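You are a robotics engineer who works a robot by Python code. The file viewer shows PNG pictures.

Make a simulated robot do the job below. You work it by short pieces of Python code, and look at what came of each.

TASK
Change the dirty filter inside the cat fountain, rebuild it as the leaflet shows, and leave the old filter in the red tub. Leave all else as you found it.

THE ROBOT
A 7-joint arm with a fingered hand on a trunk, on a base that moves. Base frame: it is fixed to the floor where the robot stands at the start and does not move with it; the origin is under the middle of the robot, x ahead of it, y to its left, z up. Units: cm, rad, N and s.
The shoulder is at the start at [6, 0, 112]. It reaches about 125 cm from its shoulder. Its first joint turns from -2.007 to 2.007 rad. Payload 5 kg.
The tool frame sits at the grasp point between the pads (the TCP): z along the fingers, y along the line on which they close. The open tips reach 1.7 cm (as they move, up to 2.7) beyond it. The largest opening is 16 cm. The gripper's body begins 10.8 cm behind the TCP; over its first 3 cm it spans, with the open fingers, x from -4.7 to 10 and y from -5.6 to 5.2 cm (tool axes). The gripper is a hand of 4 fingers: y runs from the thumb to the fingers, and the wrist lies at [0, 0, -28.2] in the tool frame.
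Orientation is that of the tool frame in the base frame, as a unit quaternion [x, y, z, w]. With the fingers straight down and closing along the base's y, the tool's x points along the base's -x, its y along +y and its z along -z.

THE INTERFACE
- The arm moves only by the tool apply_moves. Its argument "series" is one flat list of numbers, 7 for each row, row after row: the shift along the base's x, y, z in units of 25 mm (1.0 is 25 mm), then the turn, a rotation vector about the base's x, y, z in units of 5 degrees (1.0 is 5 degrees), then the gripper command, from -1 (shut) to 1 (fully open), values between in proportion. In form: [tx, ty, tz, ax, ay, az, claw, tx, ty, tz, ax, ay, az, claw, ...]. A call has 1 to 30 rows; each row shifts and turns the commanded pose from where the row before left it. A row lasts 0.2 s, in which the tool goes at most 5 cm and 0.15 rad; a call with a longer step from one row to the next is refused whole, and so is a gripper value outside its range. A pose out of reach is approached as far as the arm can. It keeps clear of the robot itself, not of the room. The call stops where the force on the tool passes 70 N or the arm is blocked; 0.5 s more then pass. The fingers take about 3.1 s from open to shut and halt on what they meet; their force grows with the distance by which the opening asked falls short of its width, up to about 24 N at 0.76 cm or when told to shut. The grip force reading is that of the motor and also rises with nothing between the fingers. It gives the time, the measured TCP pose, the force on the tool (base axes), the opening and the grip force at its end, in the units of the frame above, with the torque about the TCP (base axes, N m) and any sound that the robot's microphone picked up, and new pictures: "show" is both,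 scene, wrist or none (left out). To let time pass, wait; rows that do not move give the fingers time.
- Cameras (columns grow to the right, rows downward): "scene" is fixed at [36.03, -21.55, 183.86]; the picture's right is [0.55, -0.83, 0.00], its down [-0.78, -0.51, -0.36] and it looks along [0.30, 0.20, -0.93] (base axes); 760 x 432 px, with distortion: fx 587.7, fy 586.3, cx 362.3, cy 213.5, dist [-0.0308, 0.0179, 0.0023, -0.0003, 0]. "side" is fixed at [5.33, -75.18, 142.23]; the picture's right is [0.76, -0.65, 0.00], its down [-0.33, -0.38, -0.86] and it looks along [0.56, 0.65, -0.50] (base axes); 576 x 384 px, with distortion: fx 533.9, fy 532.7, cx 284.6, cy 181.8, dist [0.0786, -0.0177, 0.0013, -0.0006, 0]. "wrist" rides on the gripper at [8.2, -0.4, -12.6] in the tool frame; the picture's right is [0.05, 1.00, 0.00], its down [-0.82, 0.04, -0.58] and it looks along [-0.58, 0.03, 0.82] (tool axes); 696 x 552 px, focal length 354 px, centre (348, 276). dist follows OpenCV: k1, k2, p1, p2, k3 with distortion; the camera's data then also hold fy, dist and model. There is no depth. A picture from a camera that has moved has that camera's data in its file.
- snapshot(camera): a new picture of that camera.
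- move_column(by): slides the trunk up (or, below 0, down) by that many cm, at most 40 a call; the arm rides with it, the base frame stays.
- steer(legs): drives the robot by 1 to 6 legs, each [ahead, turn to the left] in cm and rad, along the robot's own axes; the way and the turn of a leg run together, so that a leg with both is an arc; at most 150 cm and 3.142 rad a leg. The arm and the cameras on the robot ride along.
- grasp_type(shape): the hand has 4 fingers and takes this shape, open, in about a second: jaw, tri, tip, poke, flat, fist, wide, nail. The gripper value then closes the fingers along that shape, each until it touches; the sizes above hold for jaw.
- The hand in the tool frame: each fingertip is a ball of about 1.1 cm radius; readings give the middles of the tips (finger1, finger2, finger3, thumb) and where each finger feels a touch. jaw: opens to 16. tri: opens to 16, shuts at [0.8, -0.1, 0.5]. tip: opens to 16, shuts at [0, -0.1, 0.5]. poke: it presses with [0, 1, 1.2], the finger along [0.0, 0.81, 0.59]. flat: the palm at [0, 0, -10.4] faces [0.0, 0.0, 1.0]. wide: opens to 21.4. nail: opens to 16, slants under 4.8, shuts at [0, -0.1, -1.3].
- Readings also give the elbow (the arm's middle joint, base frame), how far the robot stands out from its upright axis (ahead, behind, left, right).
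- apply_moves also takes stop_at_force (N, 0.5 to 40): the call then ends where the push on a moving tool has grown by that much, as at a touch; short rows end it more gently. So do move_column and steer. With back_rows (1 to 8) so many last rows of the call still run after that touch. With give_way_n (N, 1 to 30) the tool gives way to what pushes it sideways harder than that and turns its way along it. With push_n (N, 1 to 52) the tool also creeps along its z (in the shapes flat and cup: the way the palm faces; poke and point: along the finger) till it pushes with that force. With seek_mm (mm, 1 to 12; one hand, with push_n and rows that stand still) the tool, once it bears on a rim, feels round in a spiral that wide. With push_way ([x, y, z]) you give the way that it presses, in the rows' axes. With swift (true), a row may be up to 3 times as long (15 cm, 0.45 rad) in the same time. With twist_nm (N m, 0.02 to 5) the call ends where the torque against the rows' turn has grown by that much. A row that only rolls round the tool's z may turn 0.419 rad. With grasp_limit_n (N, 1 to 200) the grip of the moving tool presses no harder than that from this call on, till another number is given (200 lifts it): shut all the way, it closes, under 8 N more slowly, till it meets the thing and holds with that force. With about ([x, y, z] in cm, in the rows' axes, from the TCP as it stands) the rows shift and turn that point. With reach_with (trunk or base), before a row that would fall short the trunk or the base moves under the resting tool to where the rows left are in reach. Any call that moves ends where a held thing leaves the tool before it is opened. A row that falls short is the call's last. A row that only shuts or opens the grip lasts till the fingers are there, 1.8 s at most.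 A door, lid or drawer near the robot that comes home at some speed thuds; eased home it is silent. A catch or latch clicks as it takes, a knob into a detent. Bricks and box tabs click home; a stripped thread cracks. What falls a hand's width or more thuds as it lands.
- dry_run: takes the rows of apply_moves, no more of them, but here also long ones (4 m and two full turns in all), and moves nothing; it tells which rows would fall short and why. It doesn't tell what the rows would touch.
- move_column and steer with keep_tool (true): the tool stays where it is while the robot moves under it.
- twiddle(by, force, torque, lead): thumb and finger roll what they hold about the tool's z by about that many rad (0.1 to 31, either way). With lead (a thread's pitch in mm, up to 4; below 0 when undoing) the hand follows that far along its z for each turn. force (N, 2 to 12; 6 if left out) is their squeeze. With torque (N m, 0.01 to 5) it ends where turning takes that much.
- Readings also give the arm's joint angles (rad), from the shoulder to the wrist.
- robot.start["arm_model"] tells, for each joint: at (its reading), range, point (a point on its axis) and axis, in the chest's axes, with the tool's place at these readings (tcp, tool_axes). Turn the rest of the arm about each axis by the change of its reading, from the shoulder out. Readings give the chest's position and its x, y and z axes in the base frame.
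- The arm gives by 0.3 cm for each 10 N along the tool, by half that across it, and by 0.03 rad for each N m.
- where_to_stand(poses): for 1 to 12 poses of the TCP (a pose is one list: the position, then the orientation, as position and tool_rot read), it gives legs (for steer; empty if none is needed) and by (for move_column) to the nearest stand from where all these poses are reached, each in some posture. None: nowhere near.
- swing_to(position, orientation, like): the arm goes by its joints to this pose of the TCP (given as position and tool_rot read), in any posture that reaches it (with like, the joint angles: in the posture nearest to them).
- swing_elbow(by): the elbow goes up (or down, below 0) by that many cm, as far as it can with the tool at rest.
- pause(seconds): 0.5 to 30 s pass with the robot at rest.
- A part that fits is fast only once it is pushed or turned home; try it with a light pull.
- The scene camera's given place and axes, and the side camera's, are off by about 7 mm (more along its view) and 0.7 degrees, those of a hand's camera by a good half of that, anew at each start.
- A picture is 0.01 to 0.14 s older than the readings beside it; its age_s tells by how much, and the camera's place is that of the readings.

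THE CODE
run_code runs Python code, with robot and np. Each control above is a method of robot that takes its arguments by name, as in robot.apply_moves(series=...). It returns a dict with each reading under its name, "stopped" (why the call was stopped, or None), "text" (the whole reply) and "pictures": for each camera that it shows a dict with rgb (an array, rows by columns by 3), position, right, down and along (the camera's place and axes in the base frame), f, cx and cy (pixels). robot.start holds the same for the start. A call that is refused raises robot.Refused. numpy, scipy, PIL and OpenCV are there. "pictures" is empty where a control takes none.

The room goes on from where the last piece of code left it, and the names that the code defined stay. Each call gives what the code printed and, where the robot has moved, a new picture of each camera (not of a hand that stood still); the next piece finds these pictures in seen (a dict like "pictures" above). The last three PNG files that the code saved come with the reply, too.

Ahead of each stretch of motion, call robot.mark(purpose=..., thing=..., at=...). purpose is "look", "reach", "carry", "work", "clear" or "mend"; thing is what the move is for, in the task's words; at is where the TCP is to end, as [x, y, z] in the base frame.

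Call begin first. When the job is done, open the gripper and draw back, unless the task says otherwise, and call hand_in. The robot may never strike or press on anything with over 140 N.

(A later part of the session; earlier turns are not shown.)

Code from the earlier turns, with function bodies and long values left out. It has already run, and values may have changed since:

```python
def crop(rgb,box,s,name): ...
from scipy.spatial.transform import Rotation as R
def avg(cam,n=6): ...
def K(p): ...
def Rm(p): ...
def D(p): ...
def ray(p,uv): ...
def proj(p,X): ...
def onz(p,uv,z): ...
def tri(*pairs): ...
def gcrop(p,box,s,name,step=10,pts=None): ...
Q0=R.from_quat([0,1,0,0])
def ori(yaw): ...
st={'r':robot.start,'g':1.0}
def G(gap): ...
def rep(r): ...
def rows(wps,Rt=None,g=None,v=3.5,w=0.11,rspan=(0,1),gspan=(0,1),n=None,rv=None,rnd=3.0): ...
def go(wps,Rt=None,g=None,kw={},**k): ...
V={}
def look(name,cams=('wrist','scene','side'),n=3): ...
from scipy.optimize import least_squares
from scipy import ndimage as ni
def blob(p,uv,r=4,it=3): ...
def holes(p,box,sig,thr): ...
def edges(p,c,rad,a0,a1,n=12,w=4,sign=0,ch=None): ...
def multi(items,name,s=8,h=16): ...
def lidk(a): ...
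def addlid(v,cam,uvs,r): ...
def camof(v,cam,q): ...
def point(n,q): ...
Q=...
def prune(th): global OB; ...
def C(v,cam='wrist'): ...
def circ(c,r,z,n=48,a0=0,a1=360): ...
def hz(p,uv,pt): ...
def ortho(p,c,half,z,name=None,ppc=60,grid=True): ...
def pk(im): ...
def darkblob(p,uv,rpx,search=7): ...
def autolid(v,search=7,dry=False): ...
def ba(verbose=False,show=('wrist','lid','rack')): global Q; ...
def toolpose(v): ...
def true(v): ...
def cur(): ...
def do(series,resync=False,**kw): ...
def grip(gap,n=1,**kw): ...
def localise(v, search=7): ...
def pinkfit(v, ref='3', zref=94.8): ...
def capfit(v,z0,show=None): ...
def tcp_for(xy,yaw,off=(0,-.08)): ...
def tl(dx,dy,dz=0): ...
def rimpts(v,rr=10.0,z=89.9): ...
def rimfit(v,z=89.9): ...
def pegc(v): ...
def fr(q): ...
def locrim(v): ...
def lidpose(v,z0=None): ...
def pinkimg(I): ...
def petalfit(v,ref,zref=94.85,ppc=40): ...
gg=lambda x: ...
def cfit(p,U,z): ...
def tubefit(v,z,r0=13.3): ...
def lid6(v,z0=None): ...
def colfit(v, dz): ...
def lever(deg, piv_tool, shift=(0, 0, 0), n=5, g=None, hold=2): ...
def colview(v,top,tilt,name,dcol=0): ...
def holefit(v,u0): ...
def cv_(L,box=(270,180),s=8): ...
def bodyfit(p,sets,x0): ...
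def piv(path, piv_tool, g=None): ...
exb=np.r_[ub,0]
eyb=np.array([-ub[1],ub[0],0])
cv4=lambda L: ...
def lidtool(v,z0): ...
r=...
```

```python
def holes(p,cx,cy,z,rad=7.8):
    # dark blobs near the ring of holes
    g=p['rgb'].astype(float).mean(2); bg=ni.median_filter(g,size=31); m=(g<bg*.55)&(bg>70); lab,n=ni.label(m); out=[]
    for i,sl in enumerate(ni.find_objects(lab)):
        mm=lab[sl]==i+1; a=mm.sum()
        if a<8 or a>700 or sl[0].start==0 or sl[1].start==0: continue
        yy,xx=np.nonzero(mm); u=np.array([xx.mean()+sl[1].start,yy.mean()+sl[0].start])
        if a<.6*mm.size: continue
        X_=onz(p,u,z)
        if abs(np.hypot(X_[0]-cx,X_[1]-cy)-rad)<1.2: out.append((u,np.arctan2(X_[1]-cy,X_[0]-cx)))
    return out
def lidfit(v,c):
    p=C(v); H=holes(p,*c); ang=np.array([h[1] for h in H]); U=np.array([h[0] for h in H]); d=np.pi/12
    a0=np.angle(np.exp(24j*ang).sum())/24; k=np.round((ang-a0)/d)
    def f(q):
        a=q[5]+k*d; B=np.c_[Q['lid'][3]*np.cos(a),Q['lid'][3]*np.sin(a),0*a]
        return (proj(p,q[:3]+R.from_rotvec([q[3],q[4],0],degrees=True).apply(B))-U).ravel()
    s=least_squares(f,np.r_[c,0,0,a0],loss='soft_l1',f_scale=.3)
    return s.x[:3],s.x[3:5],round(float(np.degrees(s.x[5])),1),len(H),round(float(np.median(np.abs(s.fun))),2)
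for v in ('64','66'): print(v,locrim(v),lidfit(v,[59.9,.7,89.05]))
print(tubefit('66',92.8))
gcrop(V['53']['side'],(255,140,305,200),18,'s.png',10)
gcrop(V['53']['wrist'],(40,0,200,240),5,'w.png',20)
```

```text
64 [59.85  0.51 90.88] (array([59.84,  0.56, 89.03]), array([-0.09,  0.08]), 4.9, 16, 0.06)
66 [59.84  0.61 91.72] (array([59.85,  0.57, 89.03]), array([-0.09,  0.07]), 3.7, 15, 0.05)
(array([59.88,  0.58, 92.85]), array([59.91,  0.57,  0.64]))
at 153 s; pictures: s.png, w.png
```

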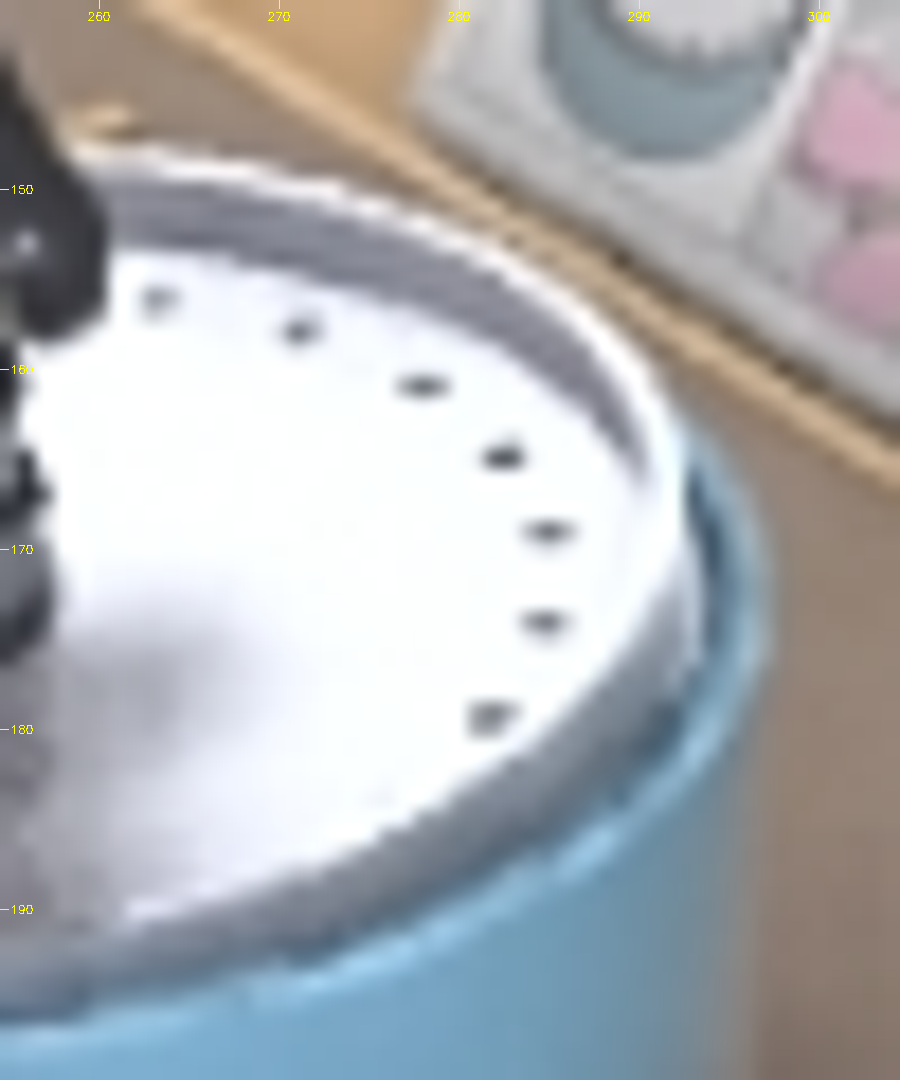

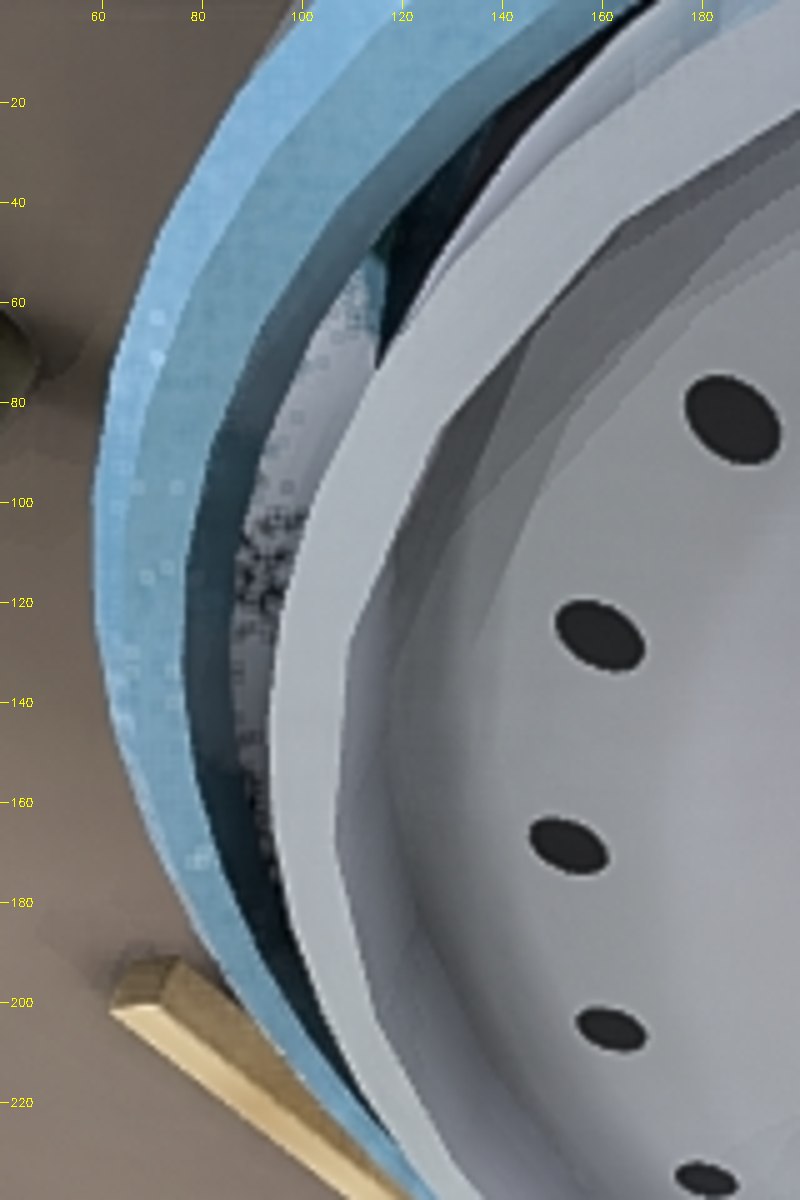

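```python
st['p']=true('66'); st['R']=R.from_matrix(toolpose('66')[1]); st['g']=G(2.4)
lc=np.array([59.85,.57,0]); Rt=R.from_rotvec(-3*exb,degrees=True)*ori(-4)
T=lc-3.98*eyb+[0,0,91.55]
robot.mark(purpose='mend',thing='steel lid',at=[float(x) for x in T])
n=14; path=[]; gs=[]; rv=(Rt*st['R'].inv()).as_rotvec(); p0=st['p'].copy()
for i in range(1,n+1):
    u=np.clip((i-1.5)/11.,0,1); ug=min(i/11.,1)
    P=p0+(T-p0)*u; P[2]+=.6*np.sin(np.pi*i/n)
    path.append((P,R.from_rotvec(rv*u)*st['R'])); gs.append(G(2.4+(12.3-2.4)*ug))
r=do(piv(path,np.zeros(3),g=gs),grasp_limit_n=200)
look('67'); print(locrim('67'),lidfit('67',[59.9,.7,89.05]))
def tipsb(v): return true(v)+np.array(V[v]['r']['fingertips'])@toolpose(v)[1].T
print(tipsb('67'))
gcrop(V['67']['side'],(190,100,320,220),9,'s.png',10)
```

```text
t 156.0 pos [59.68, -3.51, 91.62] rot [-2.52  0.23 -3.9 ] F [0.2, -0.6, -1.2] T [0.05, -0.01, 0.03] gap 10.62 gf 0.0 stop None
    fingertips: [[3.1, 6.63, 0.72], [-0.03, 6.83, 0.61], [-3.01, 6.61, 0.74], [0.03, -6.63, 0.46]]
    joints allow a turn about the tool's z of: [5.585, -2.443]
    est [59.57 -3.4  91.55] read-est [ 0.11 -0.11  0.07]
[59.63 -3.44 91.56] (array([59.89,  0.57, 89.05]), array([-0.27,  0.37]), 3.7, 18, 0.06)
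[[ 56.98   3.34  90.52]
 [ 60.12   3.34  90.62]
 [ 63.08   2.91  90.5 ]
 [ 59.16 -10.07  91.42]]
at 156 s; pictures: scene, wrist, side, s.png
```

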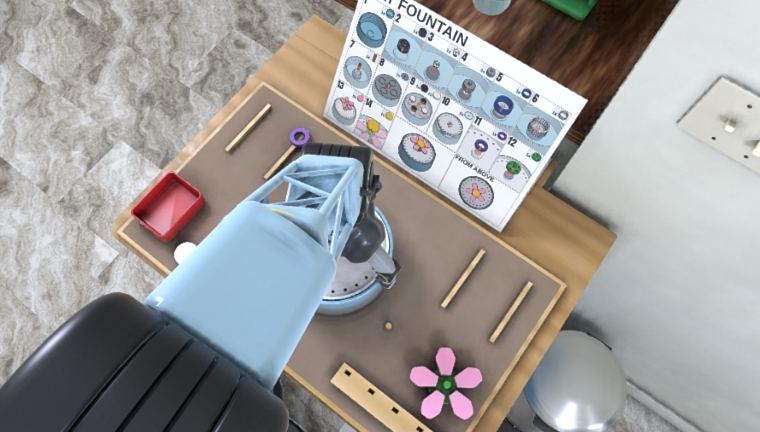

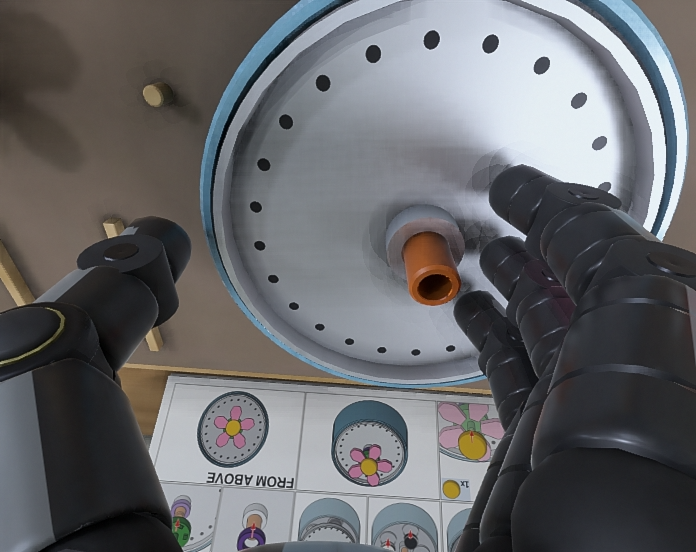

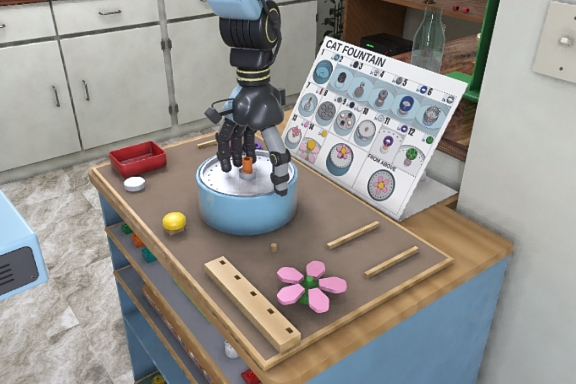

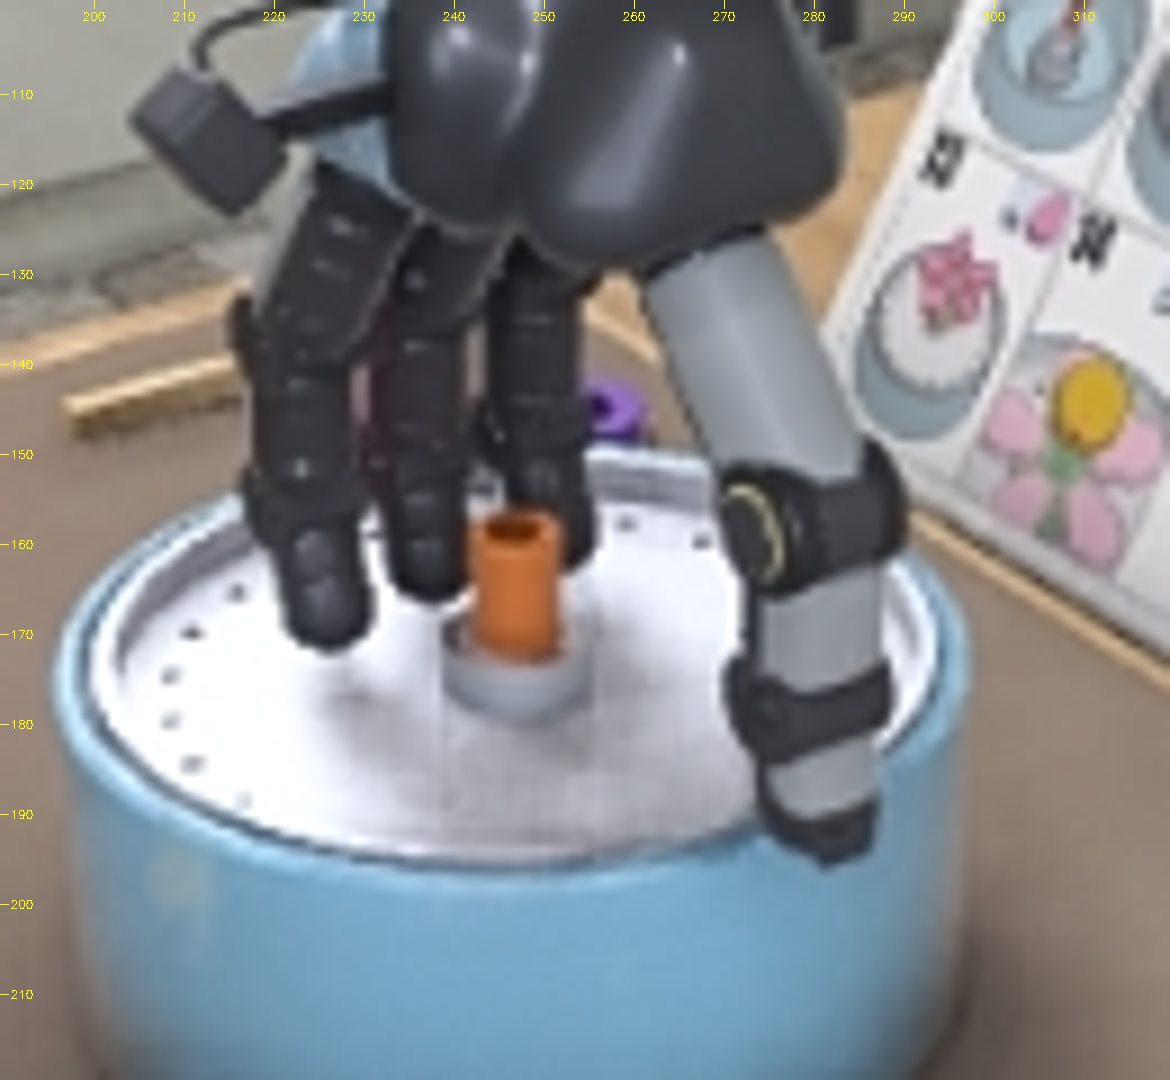

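```python
st['p']=true('67'); st['R']=R.from_matrix(toolpose('67')[1])
g=st['g']; T=st['p']+[0,0,-.55]
s=[0,0,0,0,0,0,g]+rows([T],None,None,n=4)+[0,0,0,0,0,0,g]*3
r=do(s)
look('68'); print(locrim('68'),lidfit('68',[59.9,.7,89.1])); print(tipsb('68'))
gcrop(V['68']['side'],(190,100,320,220),9,'s.png',10)
gcrop(V['68']['wrist'],(80,140,280,340),5,'w.png',20)
```

```text
t 157.9 pos [59.6, -3.55, 91.03] rot [-2.98  0.11 -3.67] F [-0.6, -0.1, 1.1] T [0.17, 0.0, 0.01] gap 12.41 gf 0.1 stop None
    mean force: [0.08, -0.04, 1.44]
    fingertips: [[3.01, 7.17, 0.62], [0.01, 7.14, 0.61], [-3.02, 7.25, 0.72], [-0.05, -7.42, 0.49]]
    touch: [[3.01, 7.65, 1.76], -, [-3.16, 7.64, 1.73], -]
    joints allow a turn about the tool's z of: [5.585, -2.443]
    est [59.63 -3.44 91.01] read-est [-0.03 -0.11  0.02]
[59.59 -3.45 91.1 ] (array([59.88,  0.57, 89.06]), array([-0.86,  0.33]), 3.8, 18, 0.05)
[[ 57.05   3.86  90.11]
 [ 60.04   3.64  90.12]
 [ 63.07   3.54  90.01]
 [ 59.15 -10.87  91.  ]]
at 158 s; pictures: scene, wrist, side, s.png, w.png
```

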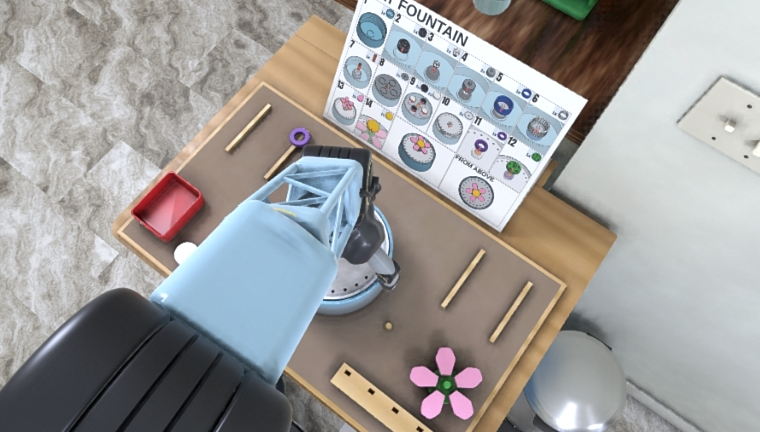

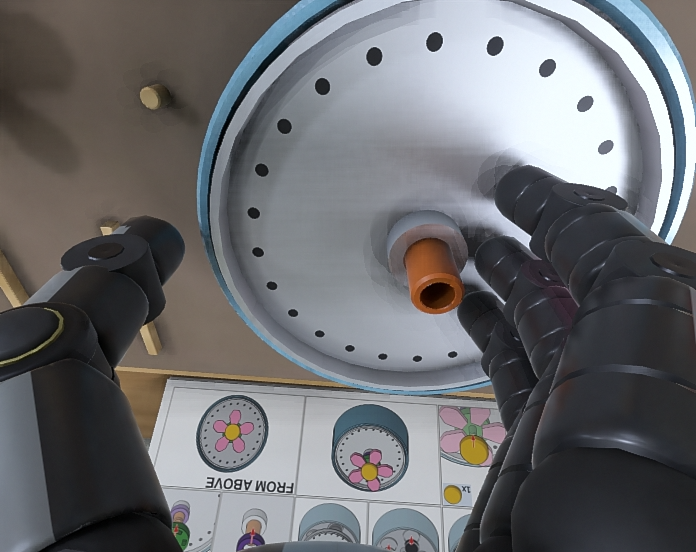

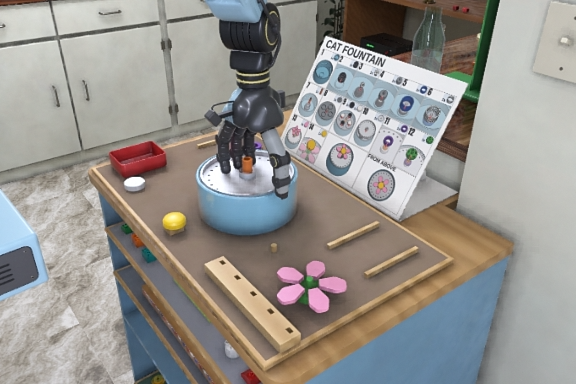

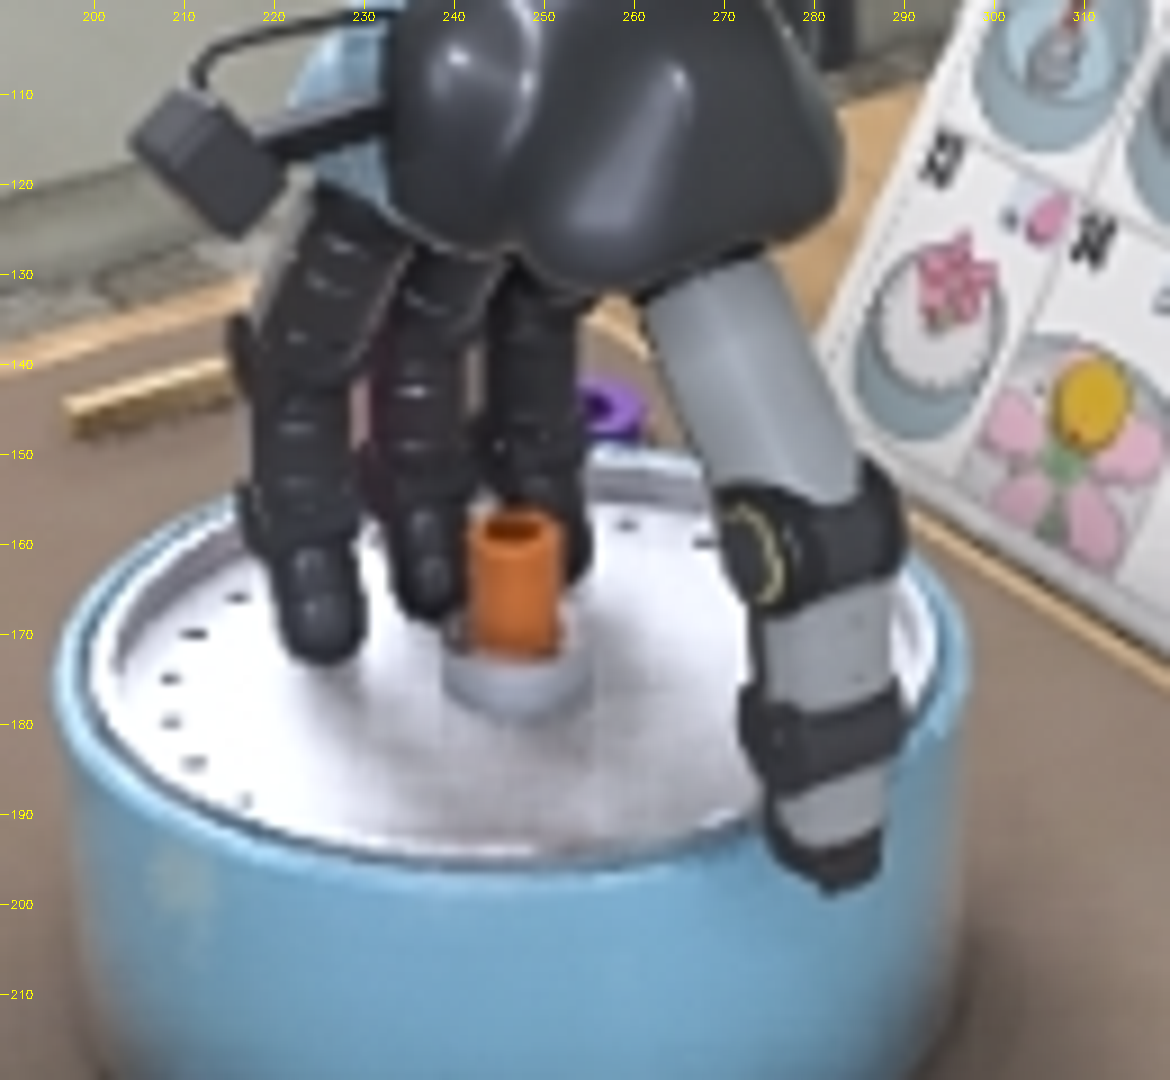

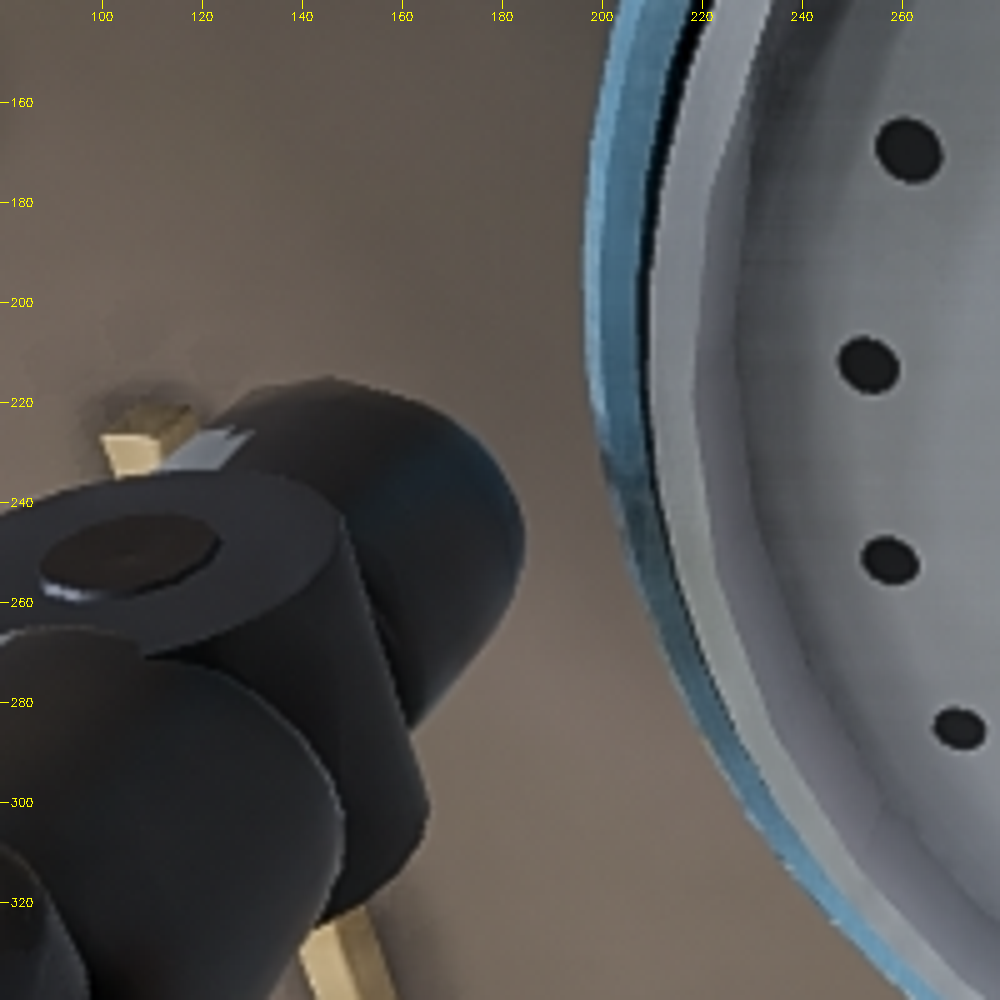

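```python
st['p']=true('68')+[0,0,-.04]; st['R']=R.from_matrix(toolpose('68')[1])
Rt=R.from_rotvec(-.9*exb,degrees=True)*st['R']; T=st['p']+[0,.12,-.12]
s=rows([T],Rt,G(11.5),n=4,gspan=(.4,1))+[0,0,0,0,0,0,G(11.5)]*3
r=do(s)
look('69'); print(locrim('69'),lidfit('69',[59.9,.7,89.1])); print(tipsb('69'))
gcrop(V['69']['side'],(190,100,320,220),9,'s.png',10)
gcrop(V['69']['wrist'],(80,140,280,340),5,'w.png',20)
```

```text
t 159.8 pos [59.61, -3.23, 91.06] rot [-3.44  0.23 -3.78] F [-1.2, 0.5, 6.8] T [0.39, -0.02, -0.02] gap 10.67 gf 0.8 stop None
    mean force: [-0.06, -0.83, 8.22]
    fingertips: [[2.98, 6.36, 0.61], [0.01, 6.62, 0.63], [-3.03, 6.3, 0.67], [0.02, -6.52, 0.41]]
    touch: [[3.67, 6.71, 1.8], [0.34, 6.7, 1.63], [-2.51, 6.75, 1.87], [0.01, -5.77, 1.1]]
    joints allow a turn about the tool's z of: [5.585, -2.443]
    est [59.59 -3.33 90.94] read-est [0.02 0.1  0.12]
[59.56 -3.22 91.05] (array([59.88,  0.6 , 89.13]), array([-3.97,  1.21]), 4.1, 18, 0.05)
[[57.01  3.28 90.08]
 [59.99  3.34 90.03]
 [63.    2.82 90.01]
 [59.11 -9.73 91.03]]
at 160 s; pictures: scene, wrist, side, s.png, w.png
```

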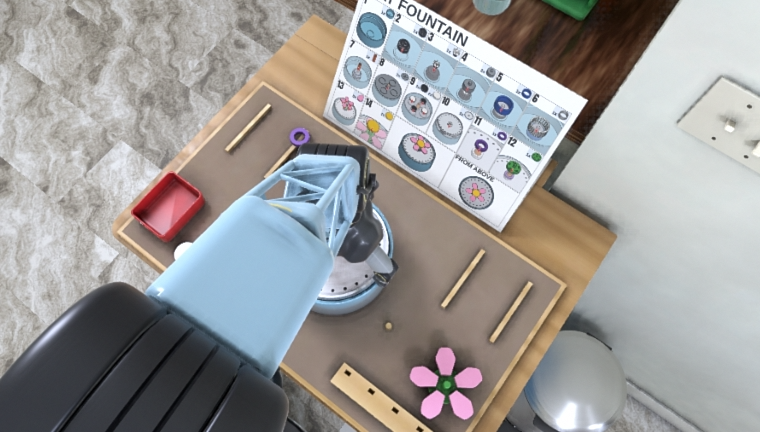

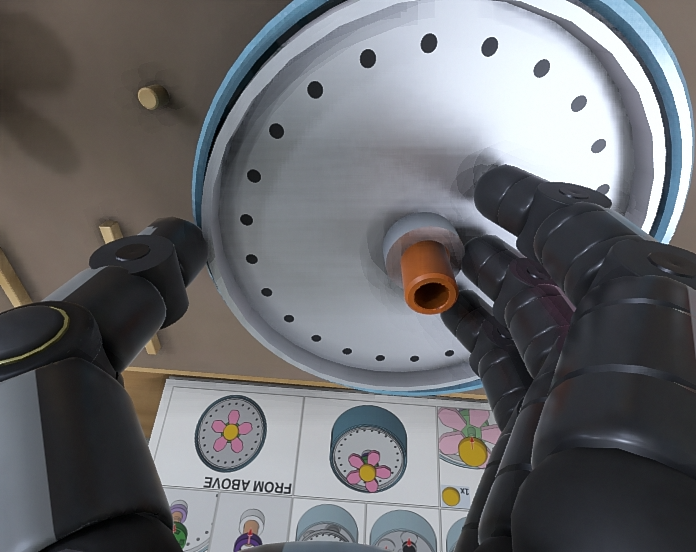

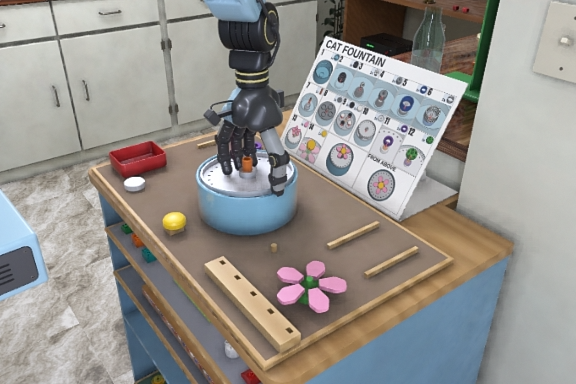

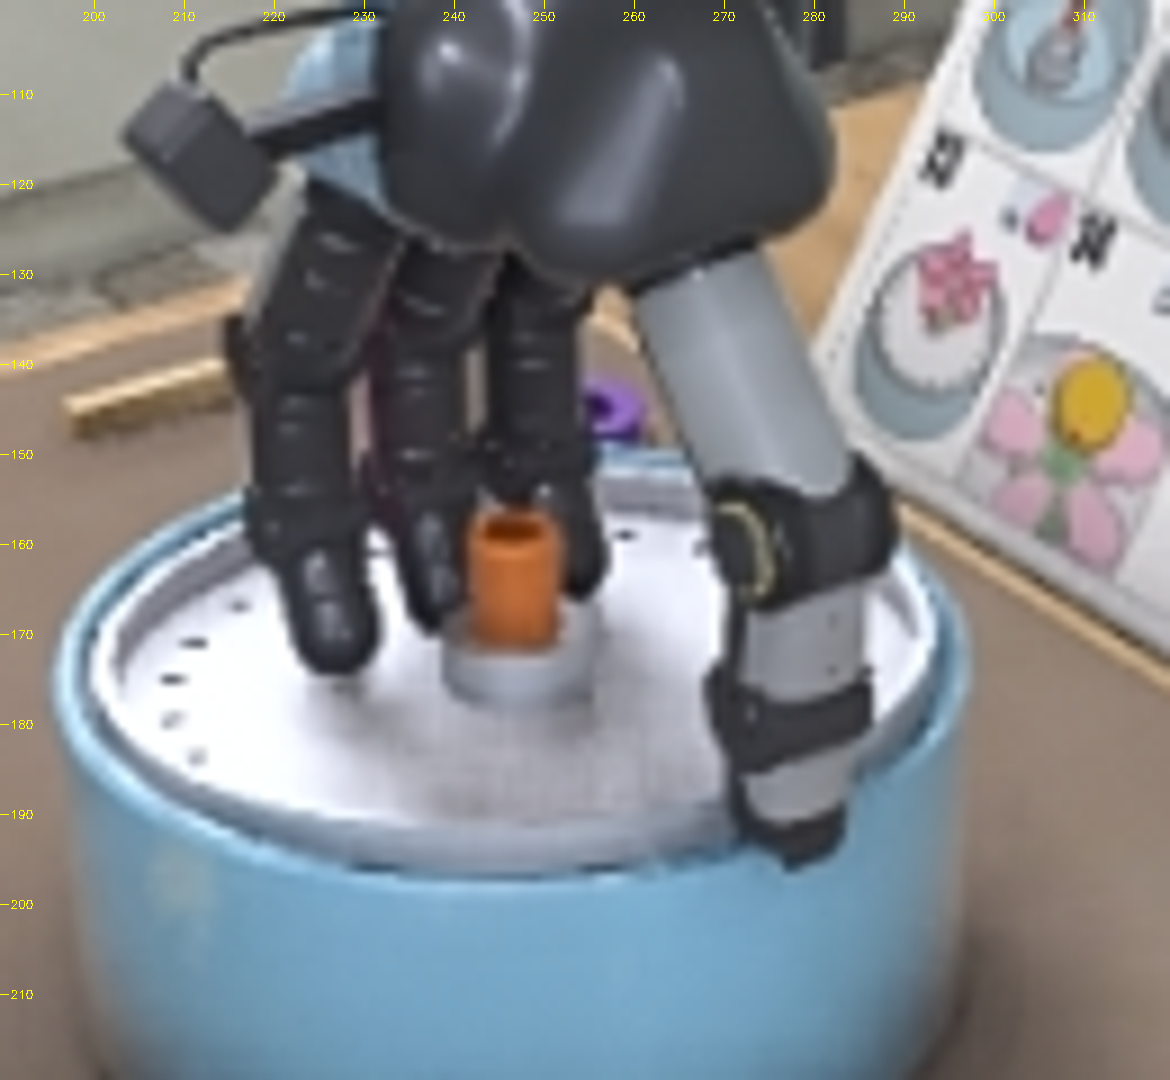

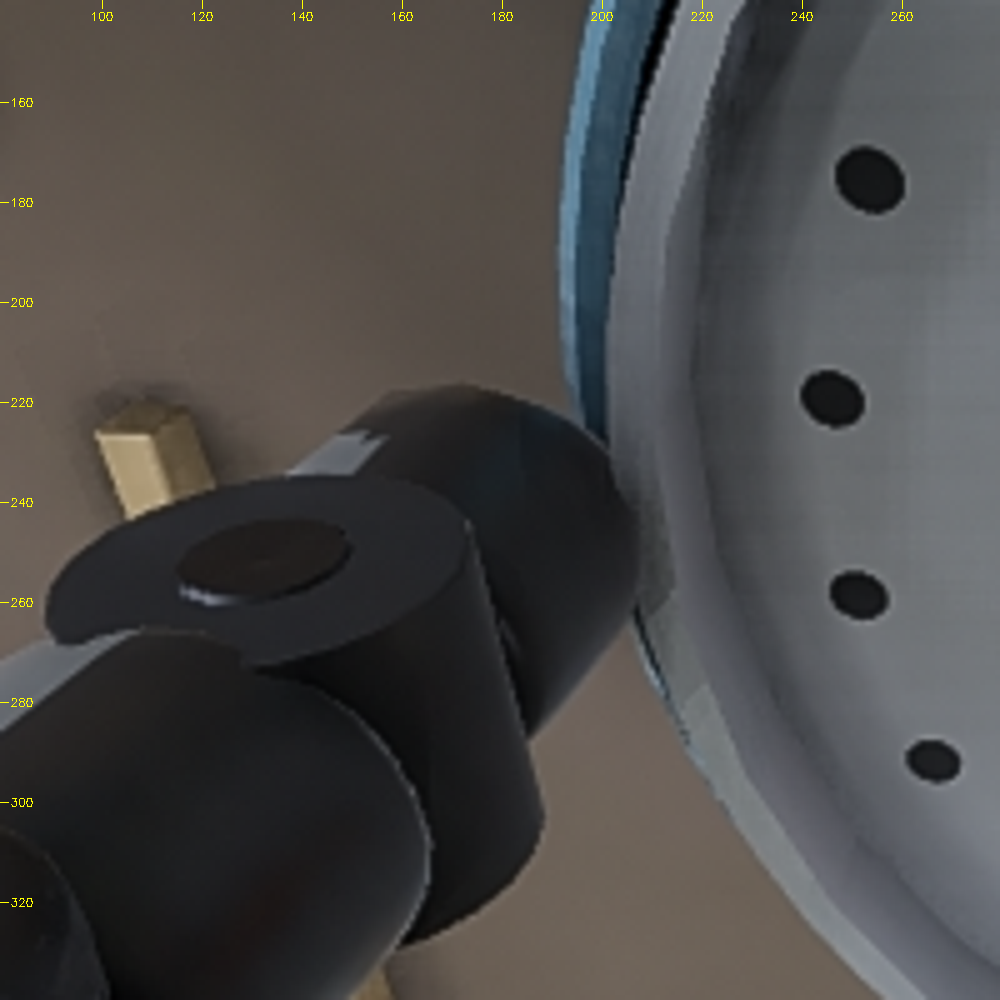

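```python
st['p']=true('69')+[0,0,-.2]; st['R']=R.from_matrix(toolpose('69')[1])
s=[]
for g,dy,dz in ((10.6,-.05,0),(10.0,-.08,.03),(9.5,-.07,.05),(9.5,0,.04),(9.5,0,0),(9.5,0,0),(9.5,0,0)): s+=[0,dy/2.5,dz/2.5,0,0,0,G(g)]
r=do(s)
look('70'); print(locrim('70'),lidfit('70',[59.9,.7,89.1])); print(tipsb('70'))
def touchb(v): return [None if t is None else np.round(true(v)+toolpose(v)[1]@np.array(t),2) for t in V[v]['r'].get('touch',[])]
print(touchb('70'))
gcrop(V['70']['wrist'],(80,140,560,360),2.6,'w.png',20)
```

```text
t 161.9 pos [59.59, -3.22, 91.19] rot [-3.44  0.   -3.9 ] F [-0.3, 2.6, 2.8] T [0.23, -0.04, 0.0] gap 9.88 gf 10.9 stop None
    mean force: [-0.26, -0.69, 3.95]
    fingertips: [[3.03, 5.89, 0.62], [-0.04, 6.57, 0.61], [-2.99, 5.79, 0.52], [-0.01, -5.79, 0.4]]
    touch: [-, [-0.05, 6.35, 1.29], -, [-0.04, -5.26, 1.36]]
    joints allow a turn about the tool's z of: [5.585, -2.443]
    est [59.56 -3.42 90.97] read-est [0.03 0.2  0.22]
[59.61 -3.31 91.16] (array([59.99,  0.61, 89.04]), array([-0.25,  0.25]), 4.5, 19, 0.06)
[[56.98  2.72 90.18]
 [60.09  3.19 90.15]
 [62.98  2.22 90.29]
 [59.22 -9.1  91.12]]
[None, array([60.08,  2.93, 89.48]), None, array([59.29, -8.64, 90.13])]
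at 162 s; pictures: scene, wrist, side, w.png
```

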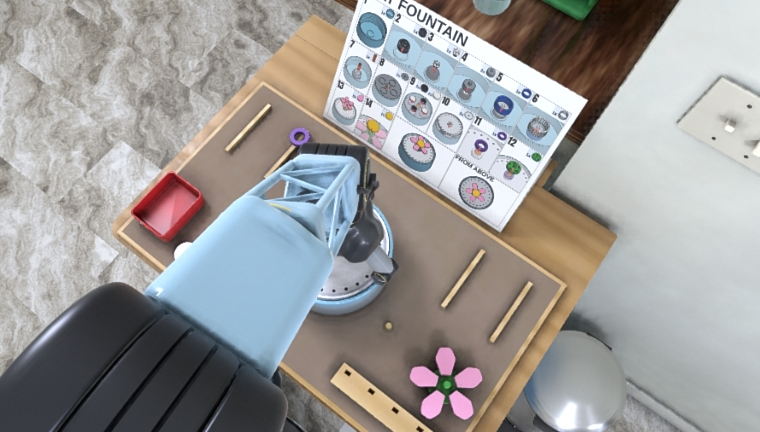

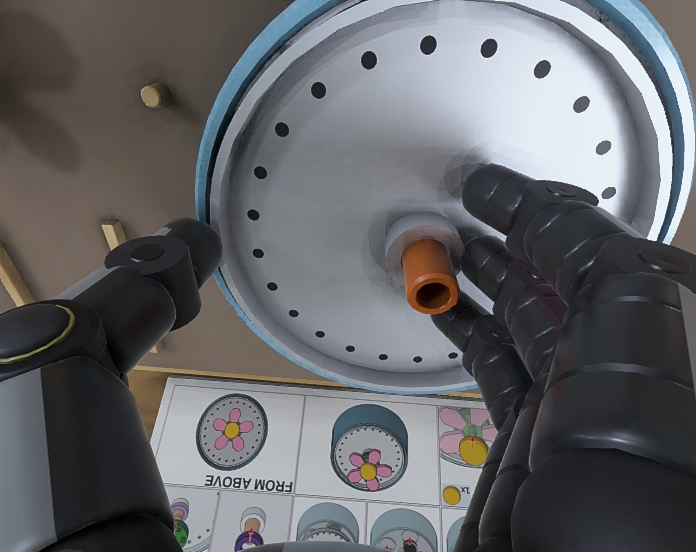

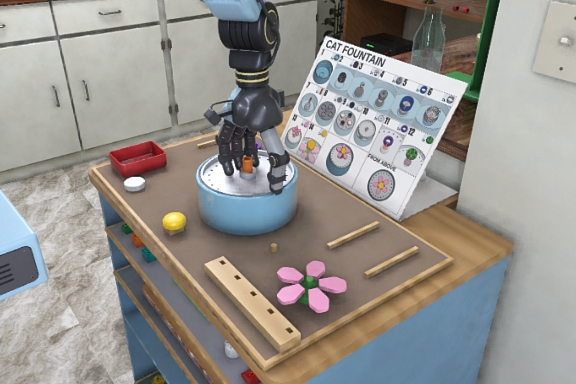

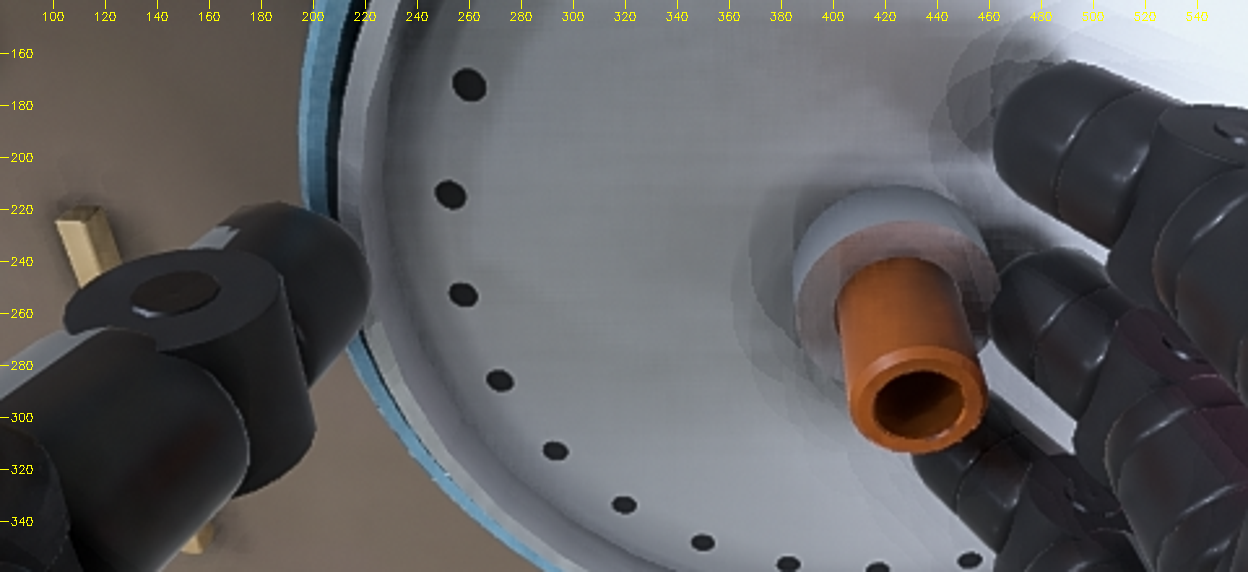

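```python
st['p']=true('70')+[0,0,-.1]; st['R']=R.from_matrix(toolpose('70')[1])
TN=np.array([59.95,0.74,89.25]); Rt=ori(-4)
robot.mark(purpose='mend',thing='steel lid',at=[float(x) for x in TN])
s=[0,0,.1/2.5,0,0,0,G(10.8),0,0,.3/2.5,0,0,0,G(11.5)]
st['p']=st['p']+[0,0,.4]; g0=st['g']; st['g']=G(11.5)
s2=rows([st['p']+[0,.2,1.4],[TN[0],TN[1]-.5,93.3]],Rt,G(14),n=6,rnd=1.5); st['p']=st['p']-[0,0,.4]
r=do(s+s2)
r=rep(robot.grasp_type(shape='nail')); st['g']=1
s=rows([[TN[0],TN[1],92.6]],None,G(4.0),n=13,gspan=(0,.9))
r=do(s+[0,0,-.3/2.5,0,0,0,G(4.0),0,0,-.5/2.5,0,0,0,G(4.0),0,0,-.4/2.5,0,0,0,G(4.0)])
look('71'); print(locrim('71'),lidfit('71',[59.9,.7,89.05])); print(tipsb('71')); print(tubefit('71',92.8))
```

```text
t 164.0 pos [59.95, 0.18, 93.19] rot [-0.69  0.   -3.9 ] F [-0.3, -0.4, 0.8] T [-0.02, -0.01, 0.0] gap 12.81 gf 0.0 stop None
    fingertips: [[3.04, 7.72, 0.78], [0.09, 8.18, 0.65], [-2.92, 7.73, 0.67], [0.04, -7.66, 0.62]]
    joints allow a turn about the tool's z of: [5.585, -2.443]
    est [59.95  0.24 93.3 ] read-est [ 0.   -0.06 -0.11]
t 165.0 pos [59.93, 0.17, 93.18] rot [-0.69  0.   -3.9 ] F [-0.1, 0.3, 0.2] T [-0.01, -0.02, 0.0] gap 15.91 gf 0.0 stop None
    fingertips: [[3.03, 12.23, -1.32], [-0.03, 9.05, 0.58], [-3.03, 12.42, -1.4], [-0.03, -9.15, 0.41]]
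t 173.7 pos [59.96, 0.63, 91.25] rot [-0.69  0.   -3.9 ] F [1.2, 0.4, -0.5] T [0.0, 0.02, -0.01] gap 3.93 gf 0.1 stop None
    fingertips: [[3.02, 12.52, -1.48], [-0.03, 2.97, -1.24], [-3.02, 12.5, -1.47], [0.04, -3.26, -1.47]]
    joints allow a turn about the tool's z of: [5.411, -2.443]
    est [59.95  0.74 91.4 ] read-est [ 0.01 -0.11 -0.15]
[59.96  0.55 91.29] (array([59.98,  0.59, 89.06]), array([0.02, 0.35]), 4.8, 21, 0.06)
[[57.81 13.26 92.63]
 [60.2   3.52 92.5 ]
 [63.83 12.83 92.61]
 [59.7  -2.69 92.8 ]]
(array([60.03,  0.58, 92.81]), array([60.04,  0.58,  0.64]))
at 174 s; pictures: scene, wrist, side
```

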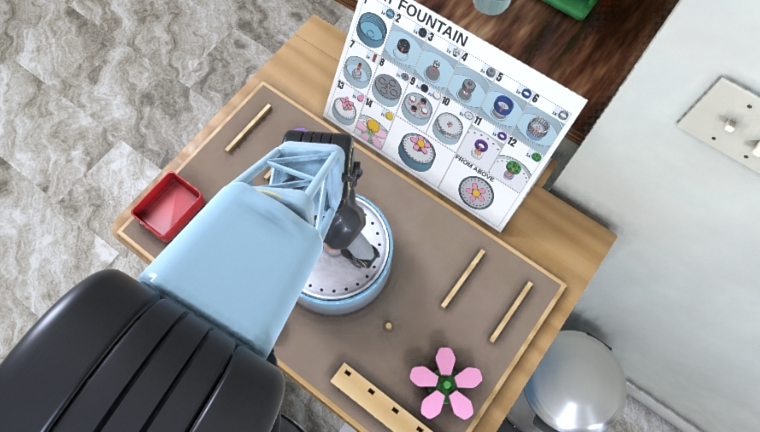

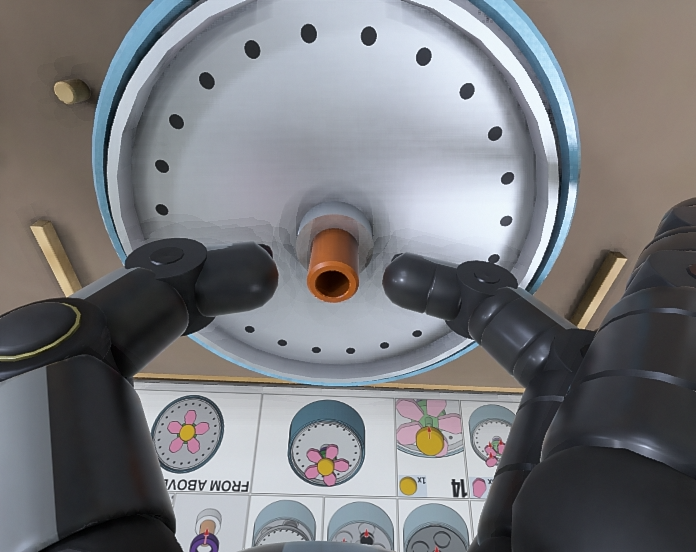

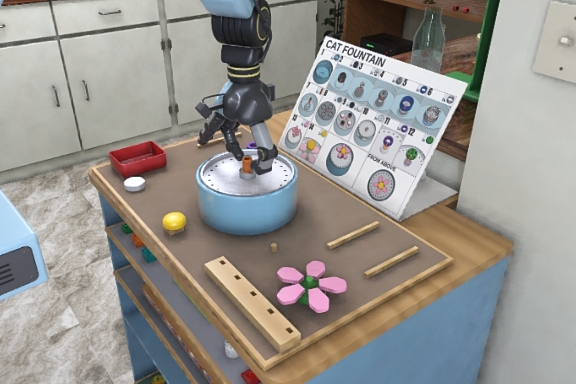

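```python
st['p']=true('71'); st['R']=R.from_matrix(toolpose('71')[1])
Rt=R.from_rotvec(.3*exb,degrees=True)*ori(-4)
r=go([[59.98,.68,89.3]],Rt,None,n=5)
look('72'); print(locrim('72'),lidfit('72',[59.9,.7,89.05])); print(tipsb('72'))
gcrop(V['72']['wrist'],(220,190,480,400),4,'w.png',20)
gcrop(V['72']['side'],(180,100,310,210),9,'s.png',10)
```

```text
t 175.4 pos [60.03, 0.7, 89.37] rot [ 0.57  0.   -3.9 ] F [0.0, 0.2, -0.3] T [-0.05, -0.01, -0.01] gap 3.93 gf 0.1 stop None
    fingertips: [[3.02, 12.52, -1.48], [-0.03, 2.97, -1.24], [-3.02, 12.5, -1.47], [0.04, -3.26, -1.47]]
    joints allow a turn about the tool's z of: [5.411, -2.443]
    est [59.98  0.68 89.3 ] read-est [0.05 0.02 0.07]
[60.01  0.67 89.36] (array([59.98,  0.59, 89.06]), array([-0.  ,  0.57]), 4.8, 20, 0.05)
[[57.86 13.35 90.94]
 [60.24  3.62 90.62]
 [63.88 12.92 90.93]
 [59.74 -2.6  90.8 ]]
at 175 s; pictures: scene, wrist, side, w.png, s.png
```

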